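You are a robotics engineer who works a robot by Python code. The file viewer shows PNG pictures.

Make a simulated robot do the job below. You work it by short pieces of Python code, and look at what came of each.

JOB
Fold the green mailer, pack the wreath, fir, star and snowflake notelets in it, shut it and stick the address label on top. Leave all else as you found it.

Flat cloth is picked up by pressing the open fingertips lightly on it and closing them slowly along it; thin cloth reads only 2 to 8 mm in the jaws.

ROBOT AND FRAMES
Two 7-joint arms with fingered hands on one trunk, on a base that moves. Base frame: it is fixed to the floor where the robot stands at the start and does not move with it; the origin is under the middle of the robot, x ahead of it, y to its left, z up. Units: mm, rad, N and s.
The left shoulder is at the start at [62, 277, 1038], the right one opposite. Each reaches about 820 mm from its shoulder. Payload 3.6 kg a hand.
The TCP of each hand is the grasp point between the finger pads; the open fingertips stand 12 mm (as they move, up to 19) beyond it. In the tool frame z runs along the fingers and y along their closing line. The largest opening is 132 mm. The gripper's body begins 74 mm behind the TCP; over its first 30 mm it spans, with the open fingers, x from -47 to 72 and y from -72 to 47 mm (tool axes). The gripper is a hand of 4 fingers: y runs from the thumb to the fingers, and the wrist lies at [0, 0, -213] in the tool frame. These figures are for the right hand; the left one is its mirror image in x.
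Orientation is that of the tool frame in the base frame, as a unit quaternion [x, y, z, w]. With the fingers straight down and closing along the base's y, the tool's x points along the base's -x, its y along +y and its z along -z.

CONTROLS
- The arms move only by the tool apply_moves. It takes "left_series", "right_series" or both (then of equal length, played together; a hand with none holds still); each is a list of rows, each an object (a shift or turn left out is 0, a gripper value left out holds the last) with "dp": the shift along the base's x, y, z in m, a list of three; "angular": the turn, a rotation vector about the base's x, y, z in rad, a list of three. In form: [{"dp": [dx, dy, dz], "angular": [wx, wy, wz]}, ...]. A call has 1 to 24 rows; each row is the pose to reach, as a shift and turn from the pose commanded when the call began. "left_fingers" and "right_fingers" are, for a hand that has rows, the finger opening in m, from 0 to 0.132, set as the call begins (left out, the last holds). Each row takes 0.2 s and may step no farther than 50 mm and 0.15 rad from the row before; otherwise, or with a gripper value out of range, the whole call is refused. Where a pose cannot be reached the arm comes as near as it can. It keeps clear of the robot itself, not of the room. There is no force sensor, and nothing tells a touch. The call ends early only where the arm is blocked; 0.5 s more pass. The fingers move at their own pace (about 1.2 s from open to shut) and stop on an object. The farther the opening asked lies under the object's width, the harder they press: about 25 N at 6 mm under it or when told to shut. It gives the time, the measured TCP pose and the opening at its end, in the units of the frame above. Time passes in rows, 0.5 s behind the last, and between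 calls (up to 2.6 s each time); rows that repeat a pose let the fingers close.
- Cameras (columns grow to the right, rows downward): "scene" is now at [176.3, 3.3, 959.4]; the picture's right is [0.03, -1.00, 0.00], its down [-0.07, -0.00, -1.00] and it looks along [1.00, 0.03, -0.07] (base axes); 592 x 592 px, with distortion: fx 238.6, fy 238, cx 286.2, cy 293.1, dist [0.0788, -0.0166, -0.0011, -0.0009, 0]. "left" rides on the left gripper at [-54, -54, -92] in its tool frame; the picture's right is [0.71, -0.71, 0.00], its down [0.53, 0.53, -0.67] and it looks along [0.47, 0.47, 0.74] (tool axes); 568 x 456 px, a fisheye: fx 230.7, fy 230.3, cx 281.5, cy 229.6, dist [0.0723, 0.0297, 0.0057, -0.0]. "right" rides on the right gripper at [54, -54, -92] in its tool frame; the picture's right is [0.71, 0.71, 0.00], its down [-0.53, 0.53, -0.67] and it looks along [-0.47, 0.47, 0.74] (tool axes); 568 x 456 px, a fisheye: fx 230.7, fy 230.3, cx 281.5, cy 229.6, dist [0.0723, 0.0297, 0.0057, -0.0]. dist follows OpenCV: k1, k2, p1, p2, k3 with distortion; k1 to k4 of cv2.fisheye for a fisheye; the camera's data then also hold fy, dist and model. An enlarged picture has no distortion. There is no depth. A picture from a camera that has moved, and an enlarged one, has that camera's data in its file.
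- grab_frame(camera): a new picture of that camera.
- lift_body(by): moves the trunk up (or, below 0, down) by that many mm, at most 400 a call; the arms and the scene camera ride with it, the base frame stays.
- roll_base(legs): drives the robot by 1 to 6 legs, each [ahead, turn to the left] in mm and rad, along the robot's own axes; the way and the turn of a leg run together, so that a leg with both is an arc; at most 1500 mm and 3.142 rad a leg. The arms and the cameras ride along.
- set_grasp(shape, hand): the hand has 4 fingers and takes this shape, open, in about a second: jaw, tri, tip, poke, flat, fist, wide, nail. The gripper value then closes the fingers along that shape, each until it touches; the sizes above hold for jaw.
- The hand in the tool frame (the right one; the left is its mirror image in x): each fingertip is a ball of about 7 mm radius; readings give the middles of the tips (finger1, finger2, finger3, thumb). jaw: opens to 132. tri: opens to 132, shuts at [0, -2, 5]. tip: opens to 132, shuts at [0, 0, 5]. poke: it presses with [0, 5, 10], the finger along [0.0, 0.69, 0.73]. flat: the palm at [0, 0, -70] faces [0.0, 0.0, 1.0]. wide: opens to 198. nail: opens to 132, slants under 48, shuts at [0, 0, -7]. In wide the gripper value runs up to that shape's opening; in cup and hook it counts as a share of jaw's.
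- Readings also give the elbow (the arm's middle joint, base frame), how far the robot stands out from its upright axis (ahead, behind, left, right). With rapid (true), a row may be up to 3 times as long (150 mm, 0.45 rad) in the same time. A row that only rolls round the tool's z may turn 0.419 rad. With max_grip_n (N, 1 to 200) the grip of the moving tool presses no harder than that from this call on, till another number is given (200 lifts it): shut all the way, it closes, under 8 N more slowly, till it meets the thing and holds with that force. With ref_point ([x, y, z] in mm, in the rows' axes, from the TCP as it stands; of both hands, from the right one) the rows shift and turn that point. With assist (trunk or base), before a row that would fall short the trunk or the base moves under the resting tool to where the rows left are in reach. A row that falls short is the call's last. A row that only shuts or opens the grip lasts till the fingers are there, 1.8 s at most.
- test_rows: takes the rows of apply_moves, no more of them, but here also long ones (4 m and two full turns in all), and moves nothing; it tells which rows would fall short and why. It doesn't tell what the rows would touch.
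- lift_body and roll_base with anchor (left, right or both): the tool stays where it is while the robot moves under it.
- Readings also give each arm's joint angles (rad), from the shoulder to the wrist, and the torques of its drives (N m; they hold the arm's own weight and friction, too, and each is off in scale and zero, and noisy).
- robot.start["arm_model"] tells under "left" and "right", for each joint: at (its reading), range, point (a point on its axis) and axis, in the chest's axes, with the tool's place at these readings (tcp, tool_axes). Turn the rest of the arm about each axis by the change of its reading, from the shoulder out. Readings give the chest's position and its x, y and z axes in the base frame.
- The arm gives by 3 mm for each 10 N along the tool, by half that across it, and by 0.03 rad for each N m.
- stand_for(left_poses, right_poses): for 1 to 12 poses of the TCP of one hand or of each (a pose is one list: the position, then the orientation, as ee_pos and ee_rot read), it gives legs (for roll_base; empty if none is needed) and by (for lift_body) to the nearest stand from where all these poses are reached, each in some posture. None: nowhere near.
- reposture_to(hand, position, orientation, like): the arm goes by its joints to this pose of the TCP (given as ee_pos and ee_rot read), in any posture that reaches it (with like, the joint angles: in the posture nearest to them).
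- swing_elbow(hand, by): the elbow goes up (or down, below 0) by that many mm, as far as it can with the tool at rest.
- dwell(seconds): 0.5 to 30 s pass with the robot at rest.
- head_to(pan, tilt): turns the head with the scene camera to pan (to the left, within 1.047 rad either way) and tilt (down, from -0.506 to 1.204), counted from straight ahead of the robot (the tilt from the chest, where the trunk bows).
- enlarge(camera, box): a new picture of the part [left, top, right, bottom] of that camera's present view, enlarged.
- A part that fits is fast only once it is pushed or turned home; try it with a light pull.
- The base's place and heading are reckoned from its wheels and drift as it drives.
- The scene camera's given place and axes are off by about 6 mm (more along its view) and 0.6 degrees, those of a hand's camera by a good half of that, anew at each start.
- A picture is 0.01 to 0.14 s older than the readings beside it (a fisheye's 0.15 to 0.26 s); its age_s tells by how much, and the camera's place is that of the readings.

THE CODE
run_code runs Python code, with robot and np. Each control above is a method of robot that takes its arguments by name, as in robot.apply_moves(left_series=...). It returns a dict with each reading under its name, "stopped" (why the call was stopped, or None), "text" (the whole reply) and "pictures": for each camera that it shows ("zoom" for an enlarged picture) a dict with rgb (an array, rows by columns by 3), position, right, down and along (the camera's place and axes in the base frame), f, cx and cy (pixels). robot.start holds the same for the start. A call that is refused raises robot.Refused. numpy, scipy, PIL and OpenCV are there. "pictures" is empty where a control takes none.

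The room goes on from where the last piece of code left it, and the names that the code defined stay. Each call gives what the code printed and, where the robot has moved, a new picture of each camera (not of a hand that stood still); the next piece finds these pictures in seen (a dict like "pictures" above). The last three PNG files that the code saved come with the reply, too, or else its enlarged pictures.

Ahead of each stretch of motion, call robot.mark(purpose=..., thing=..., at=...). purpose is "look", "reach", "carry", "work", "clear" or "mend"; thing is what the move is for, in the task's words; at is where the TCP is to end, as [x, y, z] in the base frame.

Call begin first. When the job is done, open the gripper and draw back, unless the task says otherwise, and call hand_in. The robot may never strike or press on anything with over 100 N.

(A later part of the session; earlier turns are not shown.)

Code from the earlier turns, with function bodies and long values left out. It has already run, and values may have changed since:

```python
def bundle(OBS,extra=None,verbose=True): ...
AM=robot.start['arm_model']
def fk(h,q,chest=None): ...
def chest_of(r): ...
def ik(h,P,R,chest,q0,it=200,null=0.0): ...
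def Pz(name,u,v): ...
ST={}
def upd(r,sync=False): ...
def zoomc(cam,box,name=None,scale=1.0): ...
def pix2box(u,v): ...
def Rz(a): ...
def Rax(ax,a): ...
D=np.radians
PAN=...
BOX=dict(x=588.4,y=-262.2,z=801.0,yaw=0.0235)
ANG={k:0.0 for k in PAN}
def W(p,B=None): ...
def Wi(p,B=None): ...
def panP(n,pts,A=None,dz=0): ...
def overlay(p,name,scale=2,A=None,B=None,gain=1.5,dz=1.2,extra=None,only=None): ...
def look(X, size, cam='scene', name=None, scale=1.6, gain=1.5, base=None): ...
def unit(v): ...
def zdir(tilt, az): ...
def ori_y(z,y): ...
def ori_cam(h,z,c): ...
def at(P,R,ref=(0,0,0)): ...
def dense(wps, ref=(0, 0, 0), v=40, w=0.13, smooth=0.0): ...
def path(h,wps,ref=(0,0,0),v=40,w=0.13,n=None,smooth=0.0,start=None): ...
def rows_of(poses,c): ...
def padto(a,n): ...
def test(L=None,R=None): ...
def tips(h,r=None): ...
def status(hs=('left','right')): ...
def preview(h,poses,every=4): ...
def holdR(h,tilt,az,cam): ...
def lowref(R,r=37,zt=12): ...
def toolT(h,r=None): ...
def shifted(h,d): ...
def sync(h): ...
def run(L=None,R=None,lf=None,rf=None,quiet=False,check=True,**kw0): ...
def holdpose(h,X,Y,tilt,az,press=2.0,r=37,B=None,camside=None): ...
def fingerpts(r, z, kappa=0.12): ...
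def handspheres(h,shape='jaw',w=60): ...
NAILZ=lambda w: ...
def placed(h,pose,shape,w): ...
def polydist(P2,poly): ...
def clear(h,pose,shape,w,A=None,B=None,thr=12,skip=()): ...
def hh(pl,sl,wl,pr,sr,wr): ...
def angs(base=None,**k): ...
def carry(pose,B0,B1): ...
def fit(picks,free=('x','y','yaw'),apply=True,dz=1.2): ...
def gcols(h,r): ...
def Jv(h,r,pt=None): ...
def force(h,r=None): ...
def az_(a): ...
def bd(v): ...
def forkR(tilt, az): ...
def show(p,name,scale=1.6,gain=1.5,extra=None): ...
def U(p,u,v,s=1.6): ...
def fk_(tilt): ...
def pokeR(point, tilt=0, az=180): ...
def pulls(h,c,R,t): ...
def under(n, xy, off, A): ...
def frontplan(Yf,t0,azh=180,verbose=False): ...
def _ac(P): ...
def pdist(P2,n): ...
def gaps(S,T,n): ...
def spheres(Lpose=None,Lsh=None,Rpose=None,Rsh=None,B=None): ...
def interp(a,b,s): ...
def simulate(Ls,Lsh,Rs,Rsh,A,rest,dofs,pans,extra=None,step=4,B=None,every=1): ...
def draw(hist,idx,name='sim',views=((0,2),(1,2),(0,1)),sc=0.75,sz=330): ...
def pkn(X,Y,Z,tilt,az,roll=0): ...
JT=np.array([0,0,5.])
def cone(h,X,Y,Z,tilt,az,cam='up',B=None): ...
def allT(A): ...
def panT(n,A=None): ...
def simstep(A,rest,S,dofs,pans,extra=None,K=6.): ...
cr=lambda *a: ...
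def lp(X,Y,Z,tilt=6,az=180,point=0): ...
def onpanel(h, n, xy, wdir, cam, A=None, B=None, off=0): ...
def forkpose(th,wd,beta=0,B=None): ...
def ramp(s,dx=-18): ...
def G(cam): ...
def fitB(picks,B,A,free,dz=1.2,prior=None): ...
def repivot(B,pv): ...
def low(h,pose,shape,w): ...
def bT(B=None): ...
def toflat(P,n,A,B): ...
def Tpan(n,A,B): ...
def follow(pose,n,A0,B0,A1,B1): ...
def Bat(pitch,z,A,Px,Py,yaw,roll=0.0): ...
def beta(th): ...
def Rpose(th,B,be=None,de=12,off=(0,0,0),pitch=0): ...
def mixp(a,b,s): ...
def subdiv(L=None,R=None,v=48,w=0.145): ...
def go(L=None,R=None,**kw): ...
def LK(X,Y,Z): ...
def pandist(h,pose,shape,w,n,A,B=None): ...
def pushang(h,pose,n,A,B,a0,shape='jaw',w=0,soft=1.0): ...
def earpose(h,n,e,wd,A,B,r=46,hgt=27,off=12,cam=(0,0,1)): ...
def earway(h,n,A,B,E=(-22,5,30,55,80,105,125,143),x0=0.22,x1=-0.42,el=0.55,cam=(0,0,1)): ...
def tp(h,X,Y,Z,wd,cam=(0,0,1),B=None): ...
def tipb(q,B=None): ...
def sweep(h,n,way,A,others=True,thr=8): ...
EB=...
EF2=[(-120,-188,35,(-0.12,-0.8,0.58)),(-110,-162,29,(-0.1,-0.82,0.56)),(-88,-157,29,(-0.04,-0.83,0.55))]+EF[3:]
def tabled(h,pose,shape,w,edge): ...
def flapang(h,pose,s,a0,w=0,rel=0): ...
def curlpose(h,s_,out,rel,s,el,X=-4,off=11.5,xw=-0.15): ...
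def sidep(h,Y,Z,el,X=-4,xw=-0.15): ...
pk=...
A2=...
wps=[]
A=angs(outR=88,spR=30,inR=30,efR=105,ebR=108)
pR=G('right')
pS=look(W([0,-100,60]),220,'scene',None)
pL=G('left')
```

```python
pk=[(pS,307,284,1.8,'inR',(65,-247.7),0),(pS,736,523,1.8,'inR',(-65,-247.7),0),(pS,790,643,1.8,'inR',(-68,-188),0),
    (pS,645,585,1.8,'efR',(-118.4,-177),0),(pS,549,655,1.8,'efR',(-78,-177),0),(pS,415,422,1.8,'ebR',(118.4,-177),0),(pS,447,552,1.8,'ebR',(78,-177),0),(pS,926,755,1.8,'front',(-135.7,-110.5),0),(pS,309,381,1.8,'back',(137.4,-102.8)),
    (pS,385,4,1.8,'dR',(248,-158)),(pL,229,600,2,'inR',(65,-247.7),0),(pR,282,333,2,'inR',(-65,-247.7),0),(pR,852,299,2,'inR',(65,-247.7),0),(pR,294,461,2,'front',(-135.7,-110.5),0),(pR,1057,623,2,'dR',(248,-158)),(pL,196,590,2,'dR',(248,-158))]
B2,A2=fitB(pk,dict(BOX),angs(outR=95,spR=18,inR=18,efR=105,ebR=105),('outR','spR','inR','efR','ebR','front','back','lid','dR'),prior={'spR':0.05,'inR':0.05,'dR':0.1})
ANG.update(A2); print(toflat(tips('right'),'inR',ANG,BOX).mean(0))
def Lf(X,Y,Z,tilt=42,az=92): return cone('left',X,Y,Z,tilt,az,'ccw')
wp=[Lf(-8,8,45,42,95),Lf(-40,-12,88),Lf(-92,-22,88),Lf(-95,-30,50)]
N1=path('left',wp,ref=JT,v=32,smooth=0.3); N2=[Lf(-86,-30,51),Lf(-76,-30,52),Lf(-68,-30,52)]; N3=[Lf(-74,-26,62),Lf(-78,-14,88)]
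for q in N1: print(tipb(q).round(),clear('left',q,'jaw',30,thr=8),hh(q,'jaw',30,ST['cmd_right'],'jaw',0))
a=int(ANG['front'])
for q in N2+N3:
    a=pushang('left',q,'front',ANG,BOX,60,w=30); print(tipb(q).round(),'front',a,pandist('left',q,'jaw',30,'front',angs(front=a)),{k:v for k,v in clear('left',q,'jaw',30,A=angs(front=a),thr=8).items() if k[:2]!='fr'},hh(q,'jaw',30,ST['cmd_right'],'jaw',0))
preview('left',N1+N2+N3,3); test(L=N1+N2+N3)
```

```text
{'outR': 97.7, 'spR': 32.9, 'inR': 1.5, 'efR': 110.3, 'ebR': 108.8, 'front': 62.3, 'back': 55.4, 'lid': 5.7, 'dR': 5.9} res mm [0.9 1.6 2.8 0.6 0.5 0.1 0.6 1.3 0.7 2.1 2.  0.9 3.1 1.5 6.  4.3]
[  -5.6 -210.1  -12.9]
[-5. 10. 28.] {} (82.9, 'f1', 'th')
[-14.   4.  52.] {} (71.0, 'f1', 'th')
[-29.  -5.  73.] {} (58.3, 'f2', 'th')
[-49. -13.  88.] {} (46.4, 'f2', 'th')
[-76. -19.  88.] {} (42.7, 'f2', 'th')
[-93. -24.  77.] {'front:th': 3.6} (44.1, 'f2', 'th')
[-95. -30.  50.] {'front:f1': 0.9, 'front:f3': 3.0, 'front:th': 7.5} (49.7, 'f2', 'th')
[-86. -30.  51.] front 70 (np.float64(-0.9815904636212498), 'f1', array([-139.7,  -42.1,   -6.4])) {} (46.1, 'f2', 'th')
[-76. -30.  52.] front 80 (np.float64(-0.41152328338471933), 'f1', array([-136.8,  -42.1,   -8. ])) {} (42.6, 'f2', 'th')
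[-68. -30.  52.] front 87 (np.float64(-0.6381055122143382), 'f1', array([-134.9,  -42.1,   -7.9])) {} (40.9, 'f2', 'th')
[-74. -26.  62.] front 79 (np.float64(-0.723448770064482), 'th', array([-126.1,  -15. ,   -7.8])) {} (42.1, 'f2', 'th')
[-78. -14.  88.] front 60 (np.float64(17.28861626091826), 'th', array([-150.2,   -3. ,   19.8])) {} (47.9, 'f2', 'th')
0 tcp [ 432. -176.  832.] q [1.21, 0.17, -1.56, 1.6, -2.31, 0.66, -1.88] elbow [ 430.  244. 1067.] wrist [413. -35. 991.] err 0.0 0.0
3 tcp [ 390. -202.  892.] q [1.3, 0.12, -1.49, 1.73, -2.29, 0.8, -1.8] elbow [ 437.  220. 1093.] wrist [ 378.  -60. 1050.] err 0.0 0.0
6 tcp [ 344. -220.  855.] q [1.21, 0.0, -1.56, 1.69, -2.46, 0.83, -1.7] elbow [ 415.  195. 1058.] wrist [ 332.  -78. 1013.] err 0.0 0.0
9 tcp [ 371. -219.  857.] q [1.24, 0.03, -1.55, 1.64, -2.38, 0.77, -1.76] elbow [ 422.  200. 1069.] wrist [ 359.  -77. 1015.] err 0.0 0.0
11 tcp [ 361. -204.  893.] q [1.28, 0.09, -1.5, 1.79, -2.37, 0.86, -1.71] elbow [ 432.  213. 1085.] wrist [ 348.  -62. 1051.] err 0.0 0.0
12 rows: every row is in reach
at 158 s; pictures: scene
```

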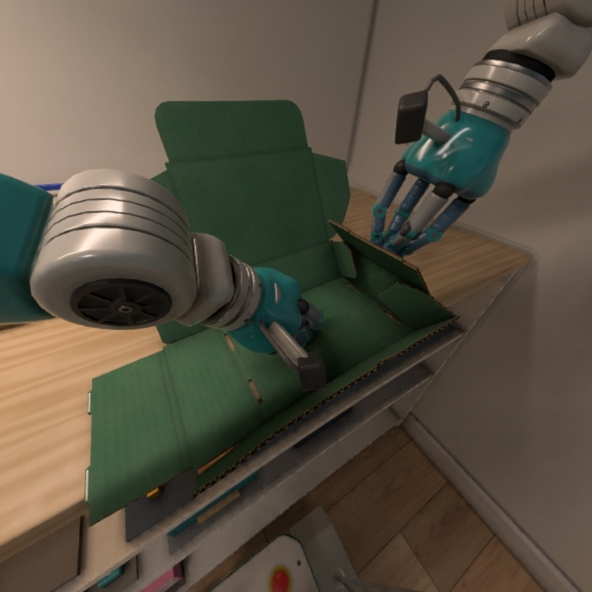

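```python
def mir(e): return (e[0],-e[1],e[2],(e[3][0],-e[3][1],e[3][2]))
AR=angs(outR=45,spR=7,inR=7,efR=92,ebR=92,front=62,back=55,ebL=-2,efL=-6)
hR=sidep('right',20,0.5,68,X=8,xw=-0.05)
Rw=[sidep('right',112,120,70),sidep('right',120,150,70),sidep('right',75,142,69,X=0),sidep('right',28,70,68,X=6,xw=-0.05),sidep('right',20,24,68,X=8,xw=-0.05)]
Rp=path('right',Rw,ref=JT,v=30,smooth=0.3)+[sidep('right',20,z,68,X=8,xw=-0.05) for z in (13,5,0.5)]
hRc=sidep('right',20,11.5,68,X=8,xw=-0.05)
print(clear('right',hRc,'jaw',0,A=AR,thr=15))
EBL=[mir(e) for e in EB]+[mir((60,-77,38,(-0.44,-0.65,0.62)))]
wbL=[tp('left',*e) for e in EBL]
Lc=ST['cmd_left']
Lw=[(Lc[0]+np.array([0,4,26]),Lc[1],25),tp('left',15,110,62,(-0.05,0.72,0.69),cam=(-0.7,0,0.7)),tp('left',62,198,52,(0.0,0.8,0.6),cam=(-0.3,0,1)),tp('left',112,204,40,(0.02,0.84,0.54)),wbL[0]]
Lp=path('left',Lw,ref=JT,v=36,smooth=0.3)
Lp=[Lc]*5+Lp
print(len(Lp),len(Rp))
for i,q in enumerate(Lp[4:]):
    qr=padto(Rp,len(Lp))[i+4]; print(tipb(q).round(),clear('left',q,'jaw',0,A=AR,thr=10),tipb(qr).round(),clear('right',qr,'jaw',0,A=AR,thr=10),hh(q,'jaw',0,qr,'jaw',0))
sweep('left','ebL',wbL,AR); print([hh(q,'jaw',0,hRc,'jaw',0) for q in wbL[-2:]])
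EFL=[mir(e) for e in EF2]; wfL=[tp('left',*e) for e in EFL]; sweep('left','efL',wfL,dict(AR,ebL=88)); print([hh(q,'jaw',0,hRc,'jaw',0) for q in wfL[-2:]])
backL=[tp('left',*mir(e)) for e in [(46,-94,43,(-0.38,-0.70,0.61)),(36,-124,47,(-0.3,-0.74,0.6)),(15,-158,52,(-0.24,-0.77,0.6)),(-45,-200,52,(-0.18,-0.78,0.6)),(-100,-208,44,(-0.14,-0.79,0.6))]]
test(L=Lp+wbL+backL+wfL,R=Rp); preview('left',Lp+wbL+backL+wfL,4); preview('right',Rp,4)
```

```text
{'base:f1': 5.1, 'base:f2': 1.4, 'base:f3': 0.9, 'base:th': 4.6}
19 11
[ 1. 13.  0.] {'base:f1': -4.7, 'base:f2': -4.7, 'base:f3': -8.4, 'base:th': -8.4, 'front:cam': 7.2} [  3. -51. 106.] {} (76.3, 'f1', 'th')
[ 1. 18. 23.] {} [  5. -35.  81.] {} (43.6, 'f1', 'th')
[ 3. 35. 33.] {} [  7. -25.  53.] {} (37.7, 'f1', 'th')
[ 6. 54. 41.] {} [  8. -20.  24.] {} (47.7, 'f1', 'th')
[ 9. 74. 48.] {} [  8. -20.  13.] {'base:f1': 6.6, 'base:f2': 2.9, 'base:f3': 2.4, 'base:th': 6.1} (46.8, 'f1', 'cam')
[13. 94. 56.] {} [  8. -20.   5.] {'base:f1': -1.4, 'base:f2': -5.1, 'base:f3': -5.6, 'base:th': -1.9} (55.0, 'f1', 'cam')
[ 17. 113.  61.] {} [  8. -20.   0.] {'base:f1': -5.9, 'base:f2': -7.5, 'base:f3': -8.1, 'base:th': -6.4} (71.6, 'f1', 'cam')
[ 27. 132.  59.] {} [  8. -20.   0.] {'base:f1': -5.9, 'base:f2': -7.5, 'base:f3': -8.1, 'base:th': -6.4} (93.4, 'f1', 'cam')
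[ 37. 151.  57.] {} [  8. -20.   0.] {'base:f1': -5.9, 'base:f2': -7.5, 'base:f3': -8.1, 'base:th': -6.4} (116.8, 'f1', 'cam')
[ 47. 170.  55.] {} [  8. -20.   0.] {'base:f1': -5.9, 'base:f2': -7.5, 'base:f3': -8.1, 'base:th': -6.4} (140.3, 'f1', 'cam')
[ 57. 188.  53.] {} [  8. -20.   0.] {'base:f1': -5.9, 'base:f2': -7.5, 'base:f3': -8.1, 'base:th': -6.4} (162.9, 'f1', 'cam')
[ 71. 199.  50.] {} [  8. -20.   0.] {'base:f1': -5.9, 'base:f2': -7.5, 'base:f3': -8.1, 'base:th': -6.4} (178.2, 'th', 'cam')
[ 89. 201.  46.] {} [  8. -20.   0.] {'base:f1': -5.9, 'base:f2': -7.5, 'base:f3': -8.1, 'base:th': -6.4} (186.1, 'th', 'cam')
[106. 203.  41.] {} [  8. -20.   0.] {'base:f1': -5.9, 'base:f2': -7.5, 'base:f3': -8.1, 'base:th': -6.4} (194.7, 'th', 'cam')
[114. 182.  32.] {'ebL:f1': 9.9, 'ebL:f3': 5.9, 'ebL:th': -0.2} [  8. -20.   0.] {'base:f1': -5.9, 'base:f2': -7.5, 'base:f3': -8.1, 'base:th': -6.4} (182.0, 'th', 'cam')
ebL [114. 182.  32.] ear -2 th -0.2 [124. 181.  -4.] (21.9, 'f2') {}
ebL [108. 160.  28.] ear 21 th -0.5 [128. 173.  -5.] (17.9, 'f2') {}
ebL [ 88. 157.  29.] ear 40 th -0.5 [120. 180.  -7.] (19.0, 'f2') {}
ebL [ 68. 154.  33.] ear 52 th -0.1 [107. 180.  -8.] (23.0, 'f2') {}
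ebL [ 52. 143.  39.] ear 67 th -0.9 [ 99. 177.  -8.] (29.0, 'f2') {}
ebL [ 43. 126.  43.] ear 87 th -0.1 [ 92. 165.  -8.] (33.1, 'f2') {}
ebL [ 42. 107.  44.] ear 107 th -0.3 [ 92. 165.  -8.] (34.1, 'f2') {}
ebL [48. 90. 42.] ear 126 f1 -1.0 [ 99. 156.  -8.] (32.2, 'f2') {}
ebL [58. 78. 38.] ear 147 f1 -0.3 [102. 154.  -8.] (28.2, 'f2') {}
ebL [60. 77. 38.] ear 149 f1 -0.7 [103. 154.  -8.] (28.2, 'f2') {}
[(59.4, 'th', 'cam'), (59.1, 'th', 'cam')]
efL [-120.  188.   35.] ear -6 f1 9.0 [-126.  187.  -11.] (25.1, 'f2') {}
efL [-110.  162.   29.] ear 8 f1 -0.9 [-126.  167.   -7.] (19.0, 'f2') {}
efL [-88. 157.  29.] ear 34 f1 -0.6 [-122.  174.   -8.] (19.0, 'f2') {}
efL [-68. 154.  33.] ear 50 f1 0.1 [-115.  181.   -8.] (23.0, 'f2') {}
efL [-52. 143.  39.] ear 67 f1 -0.0 [-108.  177.   -9.] (29.0, 'f2') {}
efL [-43. 126.  43.] ear 86 f1 -0.9 [-98. 162.  -8.] (33.1, 'f2') {}
efL [-42. 107.  44.] ear 108 f1 -0.3 [-99. 162.  -8.] (34.1, 'f2') {}
efL [-48.  90.  42.] ear 129 th -0.9 [-104.  153.   -8.] (32.2, 'f2') {}
efL [-58.  78.  38.] ear 151 th -0.6 [-105.  152.   -8.] (28.2, 'f2') {}
[(66.9, 'f1', 'cam'), (60.8, 'f1', 'cam')]
43 rows: every row is in reach
0 tcp [ 437. -173.  805.] q [1.18, 0.15, -1.6, 1.53, -2.31, 0.59, -1.93] elbow [ 424.  243. 1056.] wrist [419. -31. 963.] err 0.0 0.0
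4 tcp [ 437. -173.  805.] q [1.18, 0.15, -1.6, 1.53, -2.31, 0.59, -1.93] elbow [ 424.  243. 1056.] wrist [419. -31. 963.] err 0.0 0.0
8 tcp [ 443. -111.  853.] q [1.09, 0.4, -1.45, 1.81, -2.28, 0.69, -1.68] elbow [ 423.  323. 1055.] wrist [ 426.   38. 1004.] err 0.0 0.0
12 tcp [467. -33. 862.] q [0.96, 0.65, -1.34, 1.91, -2.02, 0.59, -1.56] elbow [ 394.  407. 1052.] wrist [ 455.  128. 1001.] err 0.0 0.0
16 tcp [516.  21. 849.] q [0.88, 0.75, -1.26, 1.72, -1.4, 0.52, -1.79] elbow [ 373.  438. 1048.] wrist [510. 195. 971.] err 0.0 0.0
20 tcp [538. -20. 832.] q [0.89, 0.59, -1.25, 1.52, -1.3, 0.53, -1.76] elbow [ 385.  395. 1028.] wrist [533. 159. 947.] err 0.0 0.0
24 tcp [473. -57. 847.] q [0.69, 0.5, -1.17, 1.93, -2.56, 0.72, -0.52] elbow [342. 385. 972.] wrist [414. 104. 973.] err 0.0 0.0
27 tcp [ 490. -105.  842.] q [0.74, 0.29, -1.21, 1.82, -2.86, 0.95, -0.11] elbow [330. 311. 940.] wrist [401.  33. 979.] err 7.0 0.035
28 tcp [ 492. -106.  842.] q [0.74, 0.29, -1.21, 1.81, -2.86, 0.95, -0.1] elbow [332. 310. 942.] wrist [402.  32. 979.] err 6.7 0.033
32 tcp [382.  12. 856.] q [0.66, 0.79, -1.35, 2.29, -2.74, 0.69, -0.32] elbow [ 318.  464. 1007.] wrist [335. 176. 984.] err 0.0 0.0
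36 tcp [342. -33. 833.] q [0.63, 0.66, -1.41, 2.18, -2.67, 0.58, -0.54] elbow [317. 432. 978.] wrist [324. 144. 950.] err 0.0 0.0
40 tcp [392. -81. 848.] q [1.72, 0.27, -2.25, 1.75, -1.96, -0.36, -0.57] elbow [ 458.  237. 1218.] wrist [452.  79. 976.] err 0.0 0.0
42 tcp [ 378. -111.  842.] q [1.83, 0.06, -2.35, 1.59, -2.1, -0.54, -0.35] elbow [ 441.  167. 1229.] wrist [465.  32. 974.] err 0.0 0.0
0 tcp [ 439. -302.  927.] q [0.32, 1.38, -0.43, 2.31, 1.47, -1.22, 1.63] elbow [ 209. -582. 1128.] wrist [ 411. -375. 1125.] err 0.0 0.0
4 tcp [ 443. -242.  912.] q [0.48, 1.18, -0.59, 2.29, 1.37, -1.32, 1.78] elbow [ 256. -554. 1083.] wrist [ 426. -321. 1109.] err 0.0 0.0
8 tcp [ 447. -210.  819.] q [0.44, 0.98, -0.78, 2.11, 1.17, -1.26, 1.71] elbow [ 264. -520. 1025.] wrist [ 440. -291. 1016.] err 0.0 0.0
10 tcp [ 447. -210.  806.] q [0.43, 0.97, -0.79, 2.08, 1.15, -1.24, 1.7] elbow [ 261. -517. 1020.] wrist [ 440. -291. 1003.] err 0.0 0.0
at 158 s; pictures: scene
```

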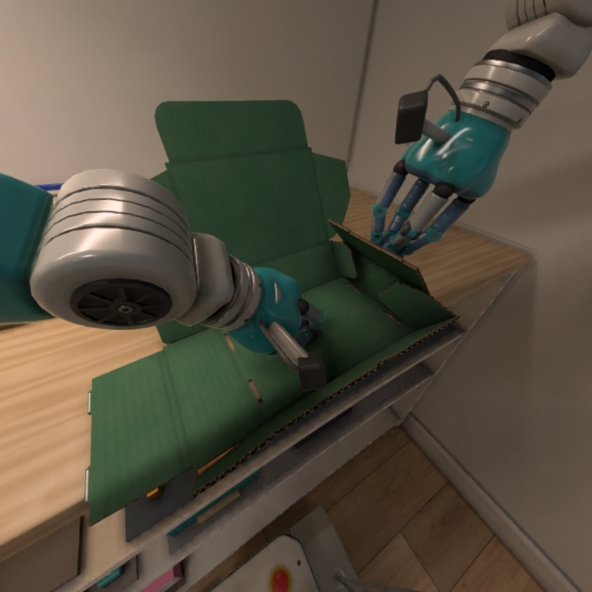

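```python
Lw[-1]=tp('left',120,188,33,(0.02,0.84,0.54)); Lw[-2]=tp('left',114,208,40,(0.02,0.84,0.54))
Lp=[Lc]*5+path('left',Lw,ref=JT,v=36,smooth=0.3)
robot.mark(purpose='reach',thing='back left ear of the green mailer, with the right hand holding the base',at=[float(x) for x in Lw[-1][0].round()])
r=go(L=Lp,R=Rp)
ANG.update(AR)
pR=G('right'); overlay(pR,'ovR',2)
pS=look(W([0,-20,40]),400,'scene',None); overlay(pS,'ovS',1.8)
pL=G('left'); overlay(pL,'ovL',2)
print(force('right'))
```

```text
19 rows: every row is in reach
left pos [548.3, 9.7, 838.2] err [0.1 0.7 1.5] rot err [-0.001, 0.001, -0.001] w 0.0 elbow [376.1, 413.0, 1027.4] 
   q [0.853, 0.642, -1.169, 1.532, -1.269, 0.611, -1.826] tau [12.98, 2.65, 3.56, 1.83, 0.26, -0.32, -0.01] 
   tips tool [[-6.2, -0.5, 5.4], [-0.3, 5.6, 5.9], [6.2, -0.2, 4.7], [0.5, -4.0, 5.1]] 
   tips box [[124.1, 185.7, 38.3], [124.3, 189.8, 30.9], [115.7, 191.3, 31.1], [116.9, 187.3, 36.5]]
right pos [447.4, -211.7, 817.3] err [ 0.6 -1.3 11.2] rot err [0.003, -0.007, 0.001] w 0.0 elbow [261.8, -520.1, 1021.5] 
   q [0.435, 0.983, -0.77, 2.114, 1.164, -1.251, 1.707] tau [3.35, 7.75, 0.67, -3.42, -1.98, -0.48, -0.04] 
   tips tool [[6.5, 0.7, 5.6], [0.7, 5.0, 5.4], [-5.0, 0.1, 4.7], [-0.5, -5.8, 5.6]] 
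   tips box [[13.6, -17.3, 12.9], [12.6, -24.0, 10.4], [5.1, -24.7, 10.4], [4.1, -17.5, 12.3]]
t 163.4 chest [108.4, -0.2, 1183.0] stopped None
[-7.9 -2.4 25.4]
at 163 s; pictures: scene, right, left, ovR.png, ovS.png, ovL.png
```

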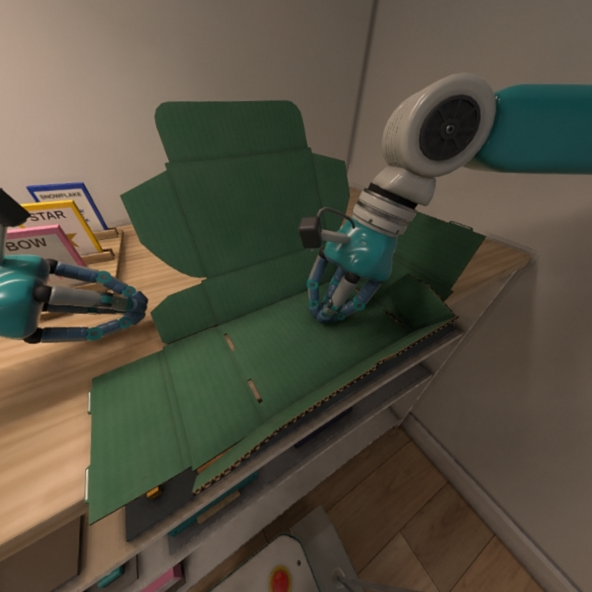

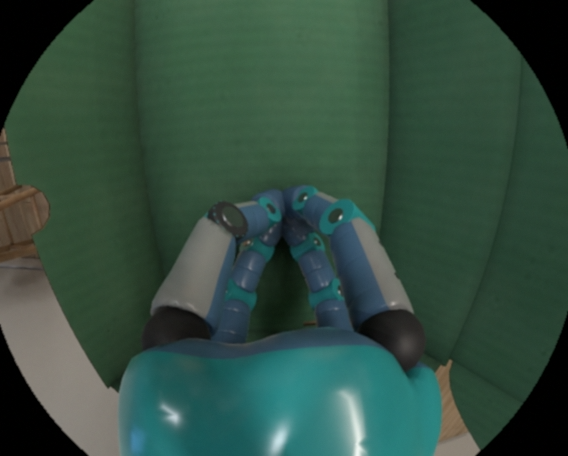

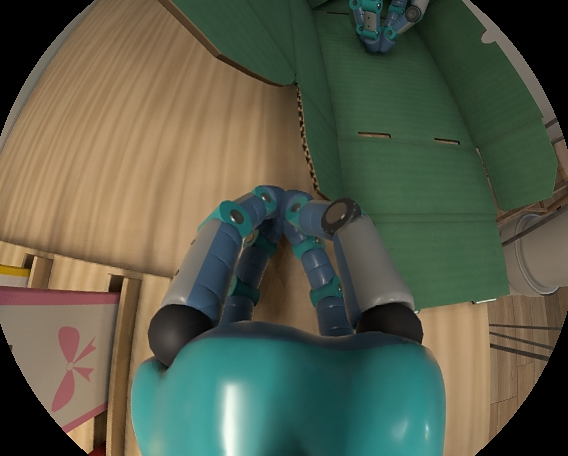

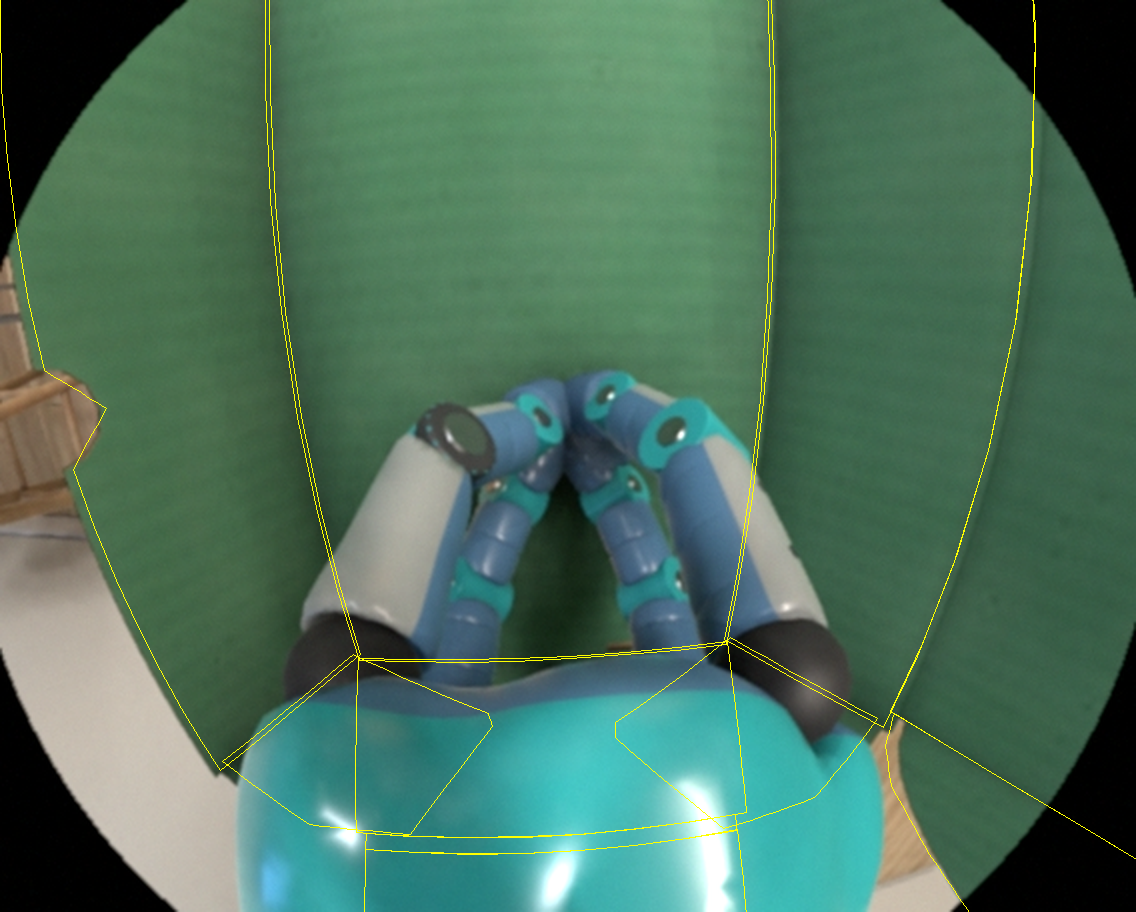

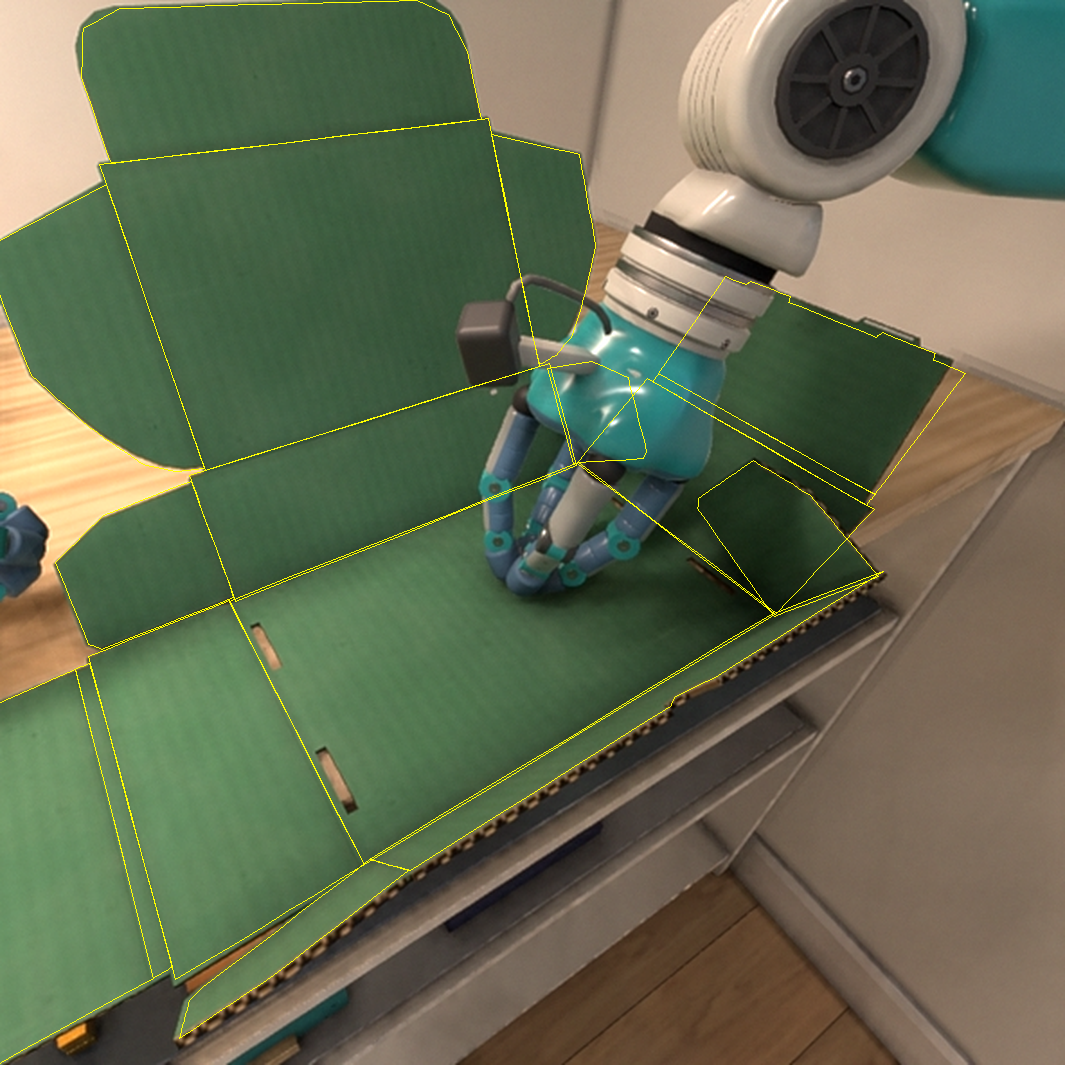

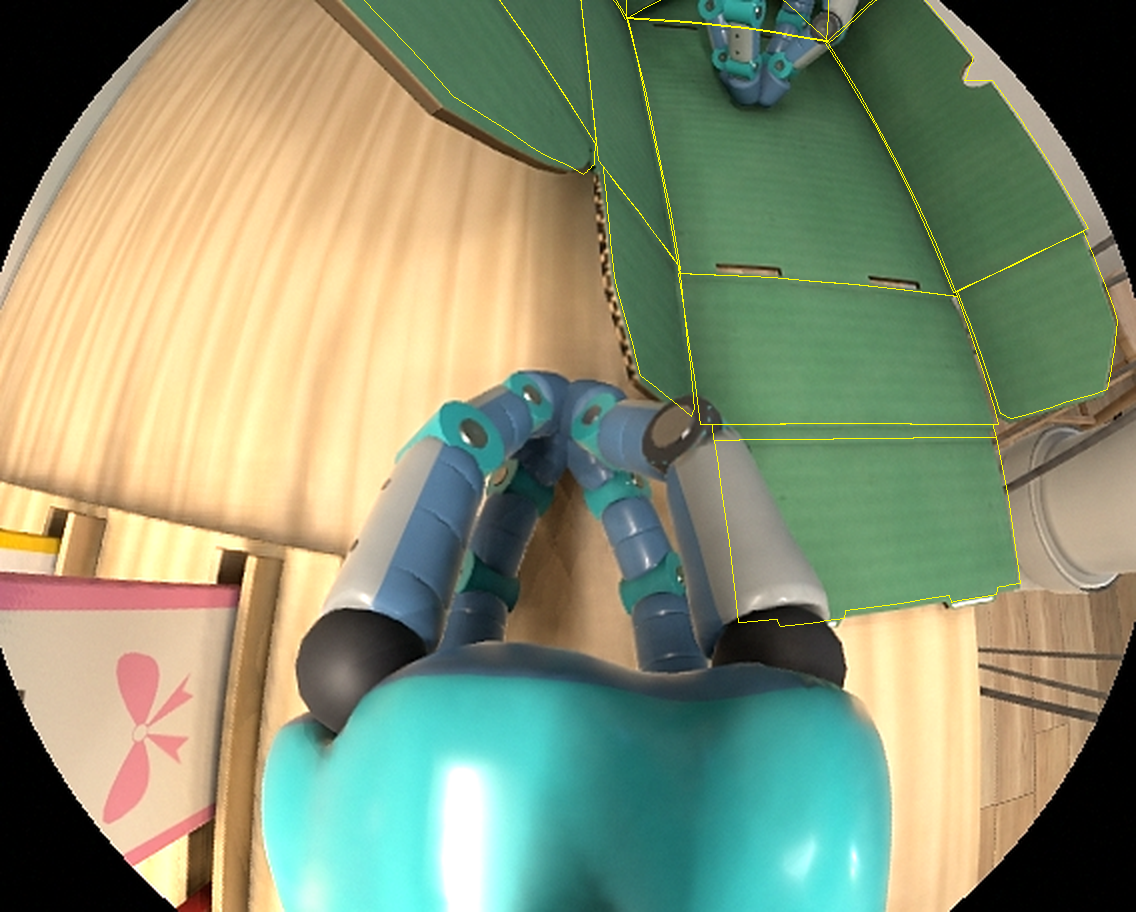

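```python
EBL=[mir(e) for e in [(110,-160,27,(0.02,-0.84,0.54)),(88,-157,29,(0.0,-0.83,0.55)),(68,-154,33,(-0.04,-0.82,0.56)),(52,-143,39,(-0.11,-0.81,0.57)),(43,-126,43,(-0.19,-0.78,0.59)),(42,-107,44,(-0.26,-0.75,0.6)),(48,-90,42,(-0.32,-0.72,0.61)),(58,-78,38,(-0.36,-0.70,0.62)),(62,-77,38,(-0.36,-0.70,0.62))]]
wbL=[tp('left',*e) for e in EBL]
backL=[tp('left',*mir(e)) for e in [(46,-94,43,(-0.32,-0.72,0.61)),(36,-124,47,(-0.27,-0.75,0.6)),(15,-158,52,(-0.22,-0.77,0.6)),(-45,-200,52,(-0.18,-0.78,0.6)),(-100,-208,44,(-0.14,-0.79,0.6))]]
EFL=[mir(e) for e in EF2[:3]+[(-68,-154,33,(0.04,-0.82,0.56)),(-52,-143,39,(0.11,-0.81,0.57)),(-43,-126,43,(0.19,-0.78,0.59)),(-42,-107,44,(0.26,-0.75,0.6)),(-48,-90,42,(0.32,-0.72,0.61)),(-59,-78,38,(0.36,-0.70,0.62))]]
wfL=[tp('left',*e) for e in EFL]
P1=path('left',wbL,ref=JT,v=20,smooth=0.25)+[wbL[-1]]*2
robot.mark(purpose='work',thing='back left ear of the green mailer',at=[float(x) for x in wbL[-1][0].round()])
r=go(L=P1)
pS=look(W([40,80,40]),200,'scene',None); overlay(pS,'ovS',1.8,A=angs(ebL=155))
if r:
    P2=path('left',backL+[wfL[0]],ref=JT,v=36,smooth=0.3)
    P3=path('left',wfL[1:],ref=JT,v=20,start=wfL[0],smooth=0.25)+[wfL[-1]]*2
    robot.mark(purpose='work',thing='front left ear of the green mailer',at=[float(x) for x in wfL[-1][0].round()])
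    r=go(L=P2+P3)
    A=angs(ebL=88,efL=155)
    pS=look(W([0,80,40]),320,'scene',None); overlay(pS,'ovS2',1.8,A=A)
    pL=G('left'); overlay(pL,'ovL',2,A=A)
```

```text
11 rows: every row is in reach
left pos [492.9, -107.1, 845.0] err [-1.2 -1.5  2.9] rot err [-0.002, 0.003, -0.0] w 0.0 elbow [341.6, 315.2, 948.5] 
   q [0.674, 0.267, -1.124, 1.792, -2.773, 0.904, -0.349] tau [10.12, -0.8, 2.23, 3.67, -0.34, -0.59, -0.02] 
   tips tool [[-6.2, -0.5, 5.4], [-0.3, 5.6, 5.9], [6.2, -0.2, 4.7], [0.5, -4.0, 5.1]] 
   tips box [[65.8, 74.5, 44.4], [63.7, 78.8, 37.4], [55.4, 76.0, 37.8], [58.7, 72.6, 42.8]]
t 165.7 chest [108.3, 0.4, 1182.6] stopped None
19 rows: every row is in reach
left pos [377.6, -110.9, 842.7] err [ 0.9 -0.4  0.6] rot err [-0.005, -0.001, 0.001] w 0.0 elbow [407.0, 324.0, 1022.8] 
   q [0.976, 0.37, -1.375, 1.693, -1.55, 0.709, -1.581] tau [12.41, -0.08, 3.06, 2.48, 0.14, -0.59, 0.05] 
   tips tool [[-6.2, -0.5, 5.4], [-0.3, 5.6, 5.9], [6.2, -0.2, 4.7], [0.5, -4.0, 5.1]] 
   tips box [[-56.1, 72.8, 42.1], [-53.7, 77.1, 35.1], [-60.9, 82.1, 35.5], [-61.7, 77.6, 40.5]]
t 169.7 chest [108.5, 0.5, 1182.5] stopped None
at 170 s; pictures: scene, left, ovS.png, ovS2.png, ovL.png
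```

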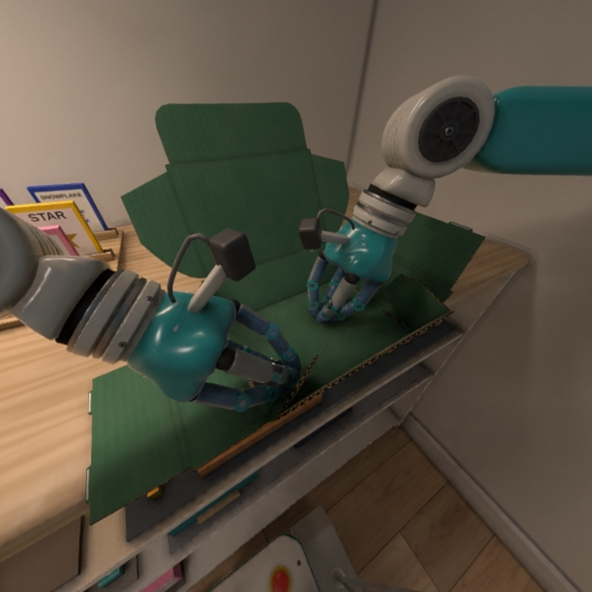

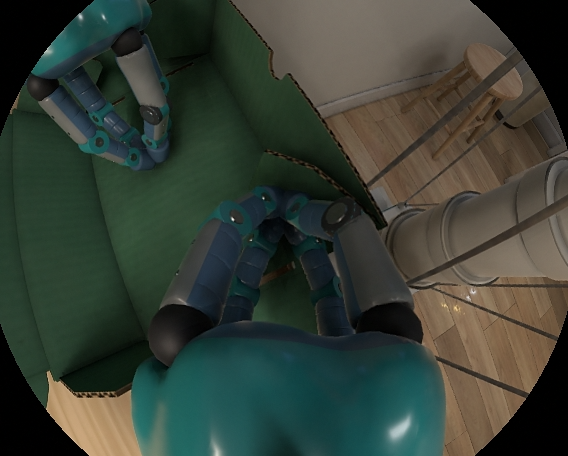

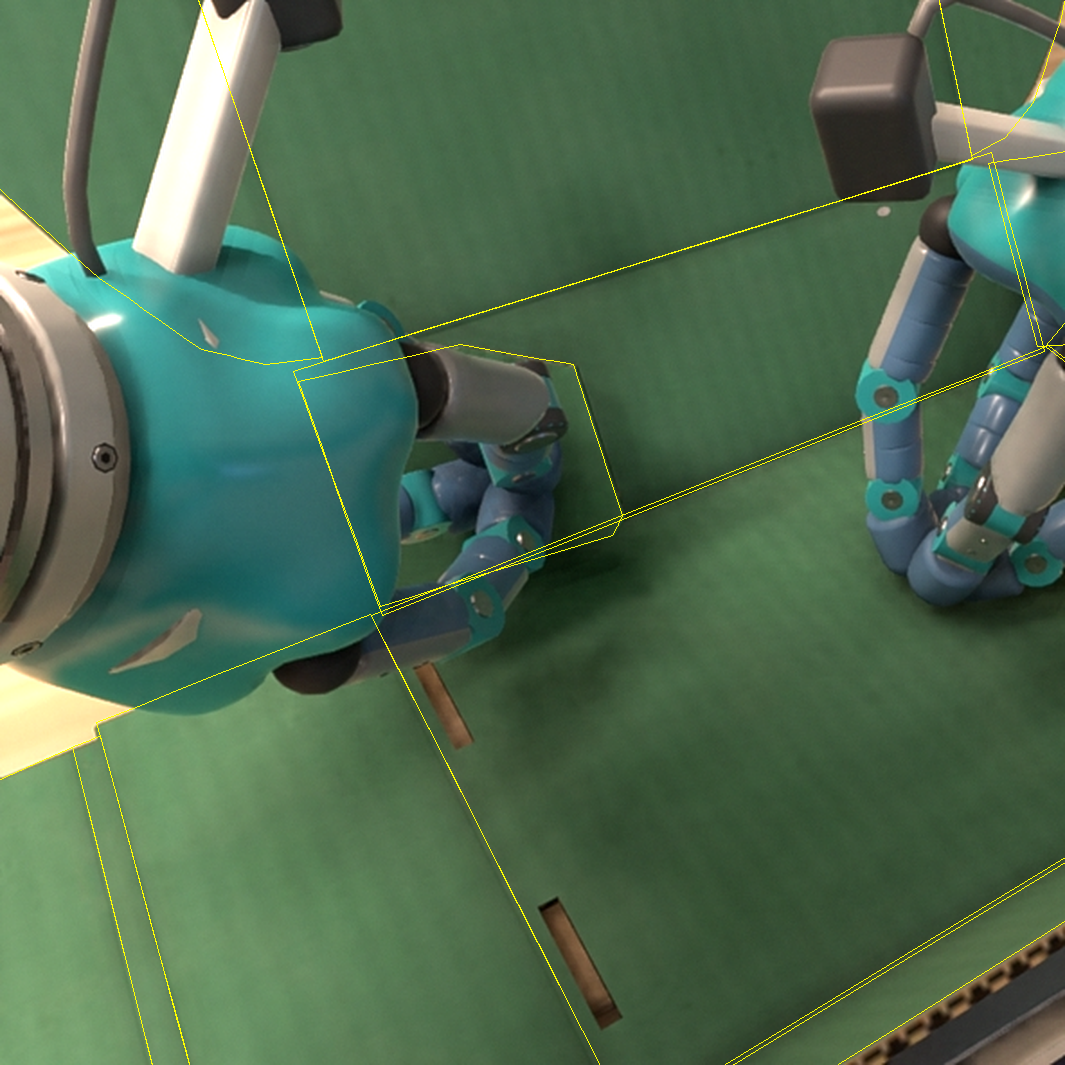

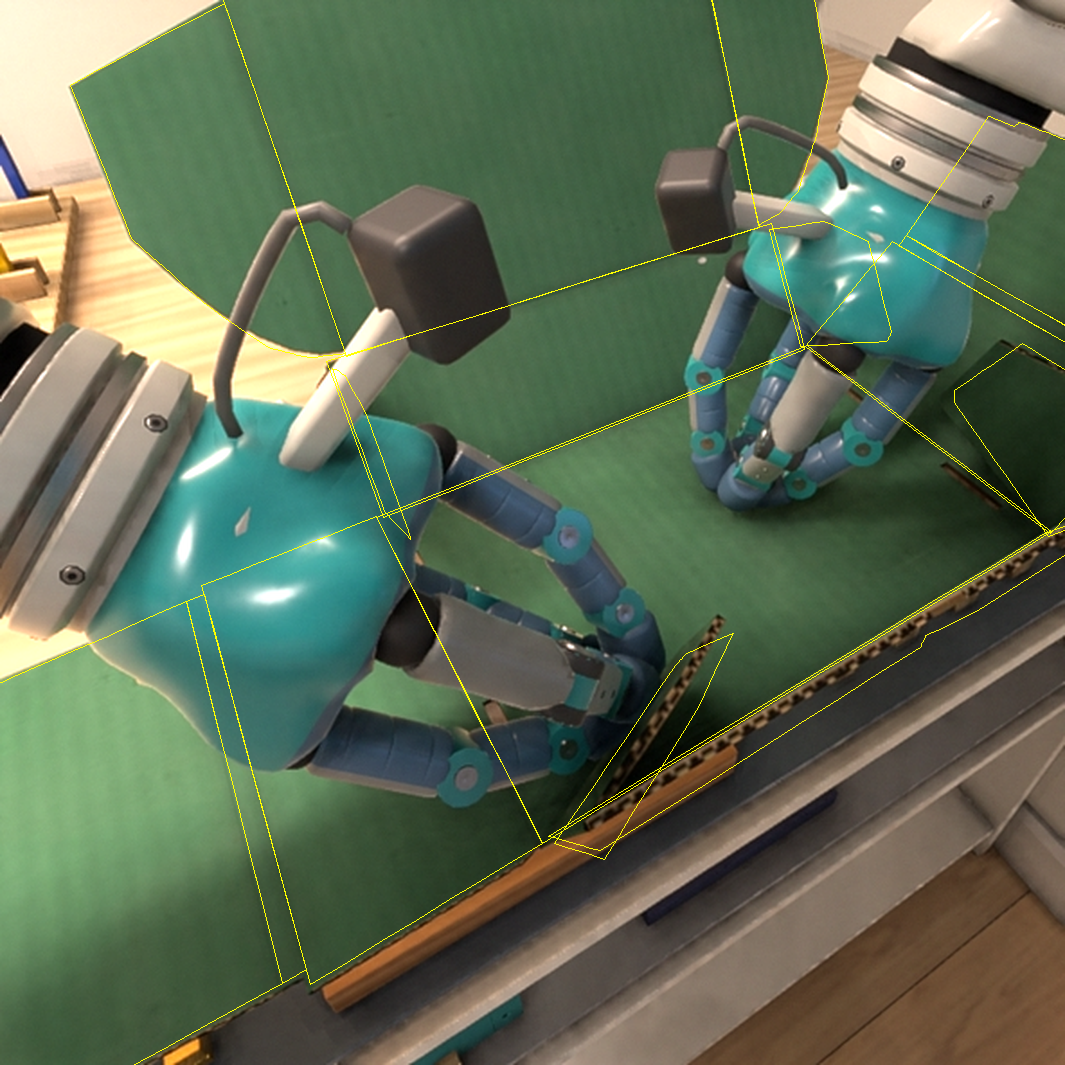

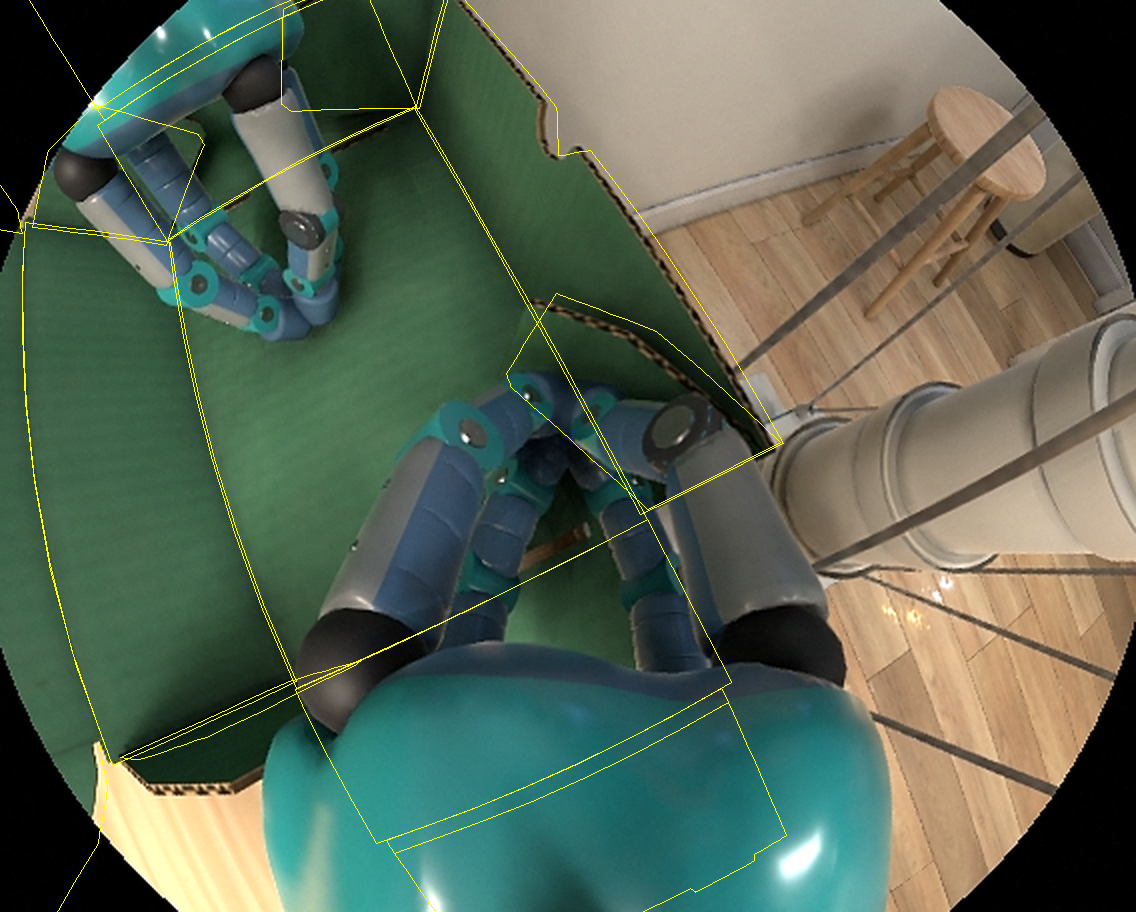

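```python
pk=[(pL,150,791,2,'ebL',(131.5,152),0),(pL,232,788,2,'ebL',(118.4,177),0),(pL,108,760,2,'back',(137.4,110.5)),(pL,536,302,2,'efL',(-118.4,177),0),(pL,545,150,2,'front',(-125,0),0),(pS,720,620,1.8,'efL',(-118.4,177),0),(pS,587,825,1.8,'front',(-135.7,110.5),0)]
B2,A2=fitB(pk,dict(BOX),angs(ebL=75,efL=150),('ebL','efL','front','back'))
ANG.update(A2); ANG['efL']=78.0
def pinpose(X,Y,Z,el=12,roll=0):
    e=D(el); wd=np.array([0,np.cos(e),np.sin(e)]); up=np.array([0,-np.sin(e),np.cos(e)]); a=D(45+roll)
    return tp('left',X,Y,Z,wd,cam=np.cos(a)*up+np.sin(a)*np.array([-1.,0,0]))
def touchz(X,Y,w,n,A,el=12):
    z=100.
    while z>40 and pandist('left',pinpose(X,Y,z,el),'jaw',w,n,A)[0]>0: z-=0.5
    return z,pandist('left',pinpose(X,Y,z,el),'jaw',w,n,A)
for (tb,tf,e,X,Y,w) in ((55,66,77,7,105,106),(68,72,88,2,96,72),(80,80,97,0,88,48),(89,89,103,0,83,26)):
    A=angs(back=tb,front=tf,ebL=e,efL=e); zb=touchz(X,Y,w,'ebL',A); zf=touchz(X,Y,w,'efL',A); q=pinpose(X,Y,max(zb[0],zf[0]))
    print((tb,tf,w),zb[0],zb[1][1],zb[1][2].round(),zf[0],zf[1][1],zf[1][2].round(),low('left',q,'jaw',w),clear('left',q,'jaw',w,A=A,thr=10),hh(q,'jaw',w,ST['cmd_right'],'jaw',0))
Lw=[tp('left',*mir(e)) for e in [(-44,-96,43,(0.32,-0.72,0.61)),(-36,-128,48,(0.25,-0.77,0.58))]]+[tp('left',-22,160,78,(0.1,0.9,0.42),cam=(-0.4,0,1)),pinpose(4,140,108),pinpose(7,107,100)]
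Lp=path('left',Lw,ref=JT,v=26,smooth=0.3)
for i,q in enumerate(Lp): print(tipb(q).round(),clear('left',q,'jaw',0 if i<3 else 106,thr=8))
preview('left',Lp,3); test(L=Lp)
```

```text
{'ebL': 78.5, 'efL': 156.4, 'front': 68.5, 'back': 55.1} res mm [0.4 0.3 2.1 0.4 1.9 0.4 0.3]
(55, 66, 106) 77.5 f2 [136. 160.   2.] 75.0 th [-136.  159.    2.] (12.9, 'f3') {'efL:th': 2.2, 'ebL:f2': -0.3} (48.3, 'f1', 'cam')
(68, 72, 72) 75.5 f2 [138. 158.  -1.] 73.5 th [-138.  156.   -1.] (19.3, 'f3') {'efL:f3': 5.3, 'efL:th': 1.8, 'ebL:f2': -0.1, 'ebL:f3': 2.2} (43.9, 'f1', 'cam')
(80, 80, 48) 71.0 f2 [140. 154.   2.] 70.0 th [-139.  154.    2.] (19.5, 'f3') {'efL:f3': 3.0, 'efL:th': 0.6, 'ebL:f2': -0.0, 'ebL:f3': 3.0} (43.9, 'f1', 'cam')
(89, 89, 26) 74.0 f3 [120. 184.  -4.] 74.0 f3 [-120.  184.   -4.] (28.8, 'f3') {'efL:f3': -0.1, 'efL:th': 9.0, 'ebL:f2': 8.5, 'ebL:f3': -0.1} (45.3, 'f1', 'cam')
[-45.  98.  43.] {'efL:f2': -1.7, 'efL:f3': -8.1, 'efL:th': -1.7}
[-38. 122.  47.] {'efL:f1': -3.7, 'efL:f2': -7.7, 'efL:f3': -2.7, 'efL:th': -8.3}
[-33. 136.  55.] {'efL:f1': -0.5, 'efL:f2': 4.5, 'efL:th': 4.3}
[-28. 146.  65.] {}
[-23. 156.  75.] {}
[-17. 156.  84.] {}
[ -9. 150.  93.] {}
[ -1. 144. 102.] {}
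[  5. 131. 106.] {}
[  7. 107. 100.] {'ebL:f3': 6.5}
0 tcp [390. -90. 847.] q [0.96, 0.45, -1.36, 1.75, -1.57, 0.68, -1.54] elbow [ 400.  349. 1025.] wrist [450.  68. 977.] err 0.0 0.0
3 tcp [403. -40. 868.] q [0.84, 0.67, -1.33, 1.96, -1.69, 0.48, -1.62] elbow [ 368.  421. 1024.] wrist [428. 142. 975.] err 0.0 0.0
6 tcp [421. -35. 896.] q [0.76, 0.72, -1.29, 1.99, -1.6, 0.27, -2.08] elbow [ 346.  442. 1015.] wrist [420. 167. 964.] err 0.0 0.0
9 tcp [439. -77. 902.] q [0.71, 0.57, -1.23, 1.86, -1.46, 0.23, -2.45] elbow [343. 405. 984.] wrist [429. 131. 946.] err 0.0 0.0
10 rows: every row is in reach
at 170 s; pictures: scene
```

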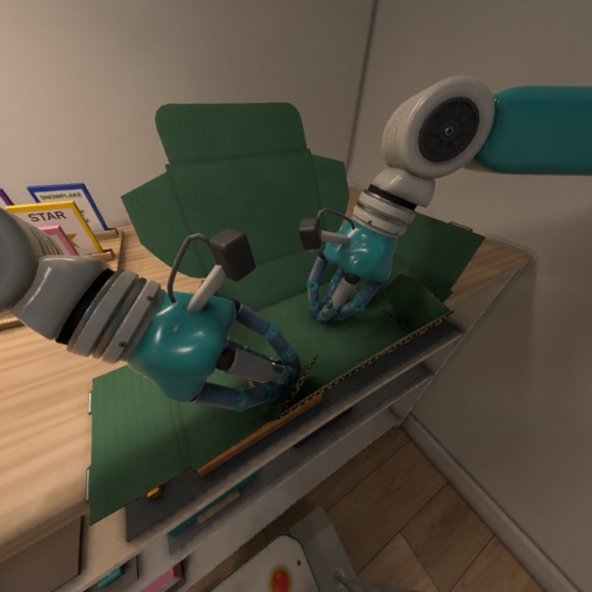

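```python
import inspect
status()
print(BOX,ANG)
```

```text
left pos [377.6, -110.9, 842.7] err [ 0.9 -0.4  0.6] rot err [-0.005, -0.001, 0.001] w 0.0 elbow [407.0, 324.0, 1022.8] 
   q [0.976, 0.37, -1.375, 1.693, -1.55, 0.709, -1.581] tau [12.41, -0.08, 3.06, 2.48, 0.14, -0.59, 0.05] 
   tips tool [[-6.2, -0.5, 5.4], [-0.3, 5.6, 5.9], [6.2, -0.2, 4.7], [0.5, -4.0, 5.1]] 
   tips box [[-56.1, 72.8, 42.1], [-53.7, 77.1, 35.1], [-60.9, 82.1, 35.5], [-61.7, 77.6, 40.5]]
right pos [447.6, -211.7, 817.1] err [ 0.8 -1.3 11. ] rot err [0.003, -0.007, 0.001] w 0.0 elbow [261.3, -519.8, 1021.3] 
   q [0.435, 0.981, -0.771, 2.11, 1.162, -1.25, 1.705] tau [3.43, 8.01, 0.79, -2.83, -1.86, -0.44, -0.1] 
   tips tool [[6.5, 0.7, 5.6], [0.7, 5.0, 5.4], [-5.0, 0.1, 4.7], [-0.5, -5.8, 5.6]] 
   tips box [[13.8, -17.3, 12.7], [12.8, -24.0, 10.2], [5.3, -24.7, 10.2], [4.3, -17.5, 12.1]]
t 169.7 chest [108.5, 0.5, 1182.5] stopped None
{'x': np.float64(438.0008970257489), 'y': np.float64(-188.99820372938603), 'z': 801.0, 'yaw': np.float64(0.05067063338575708)} {'base': 0.0, 'front': np.float64(68.50321243476559), 'back': np.float64(55.11232653379173), 'lid': np.float64(5.7012690144063205), 'tuck': 0.0, 'efL': 78.0, 'ebL': np.float64(78.54122427901424), 'outL': 0.0, 'spL': 0.0, 'inL': 0.0, 'dL': 0.0, 'efR': 92, 'ebR': 92, 'outR': 45, 'spR': 7, 'inR': 7, 'dR': np.float64(5.918174874837389)}
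at 170 s; pictures: none, as the robot has not moved
```

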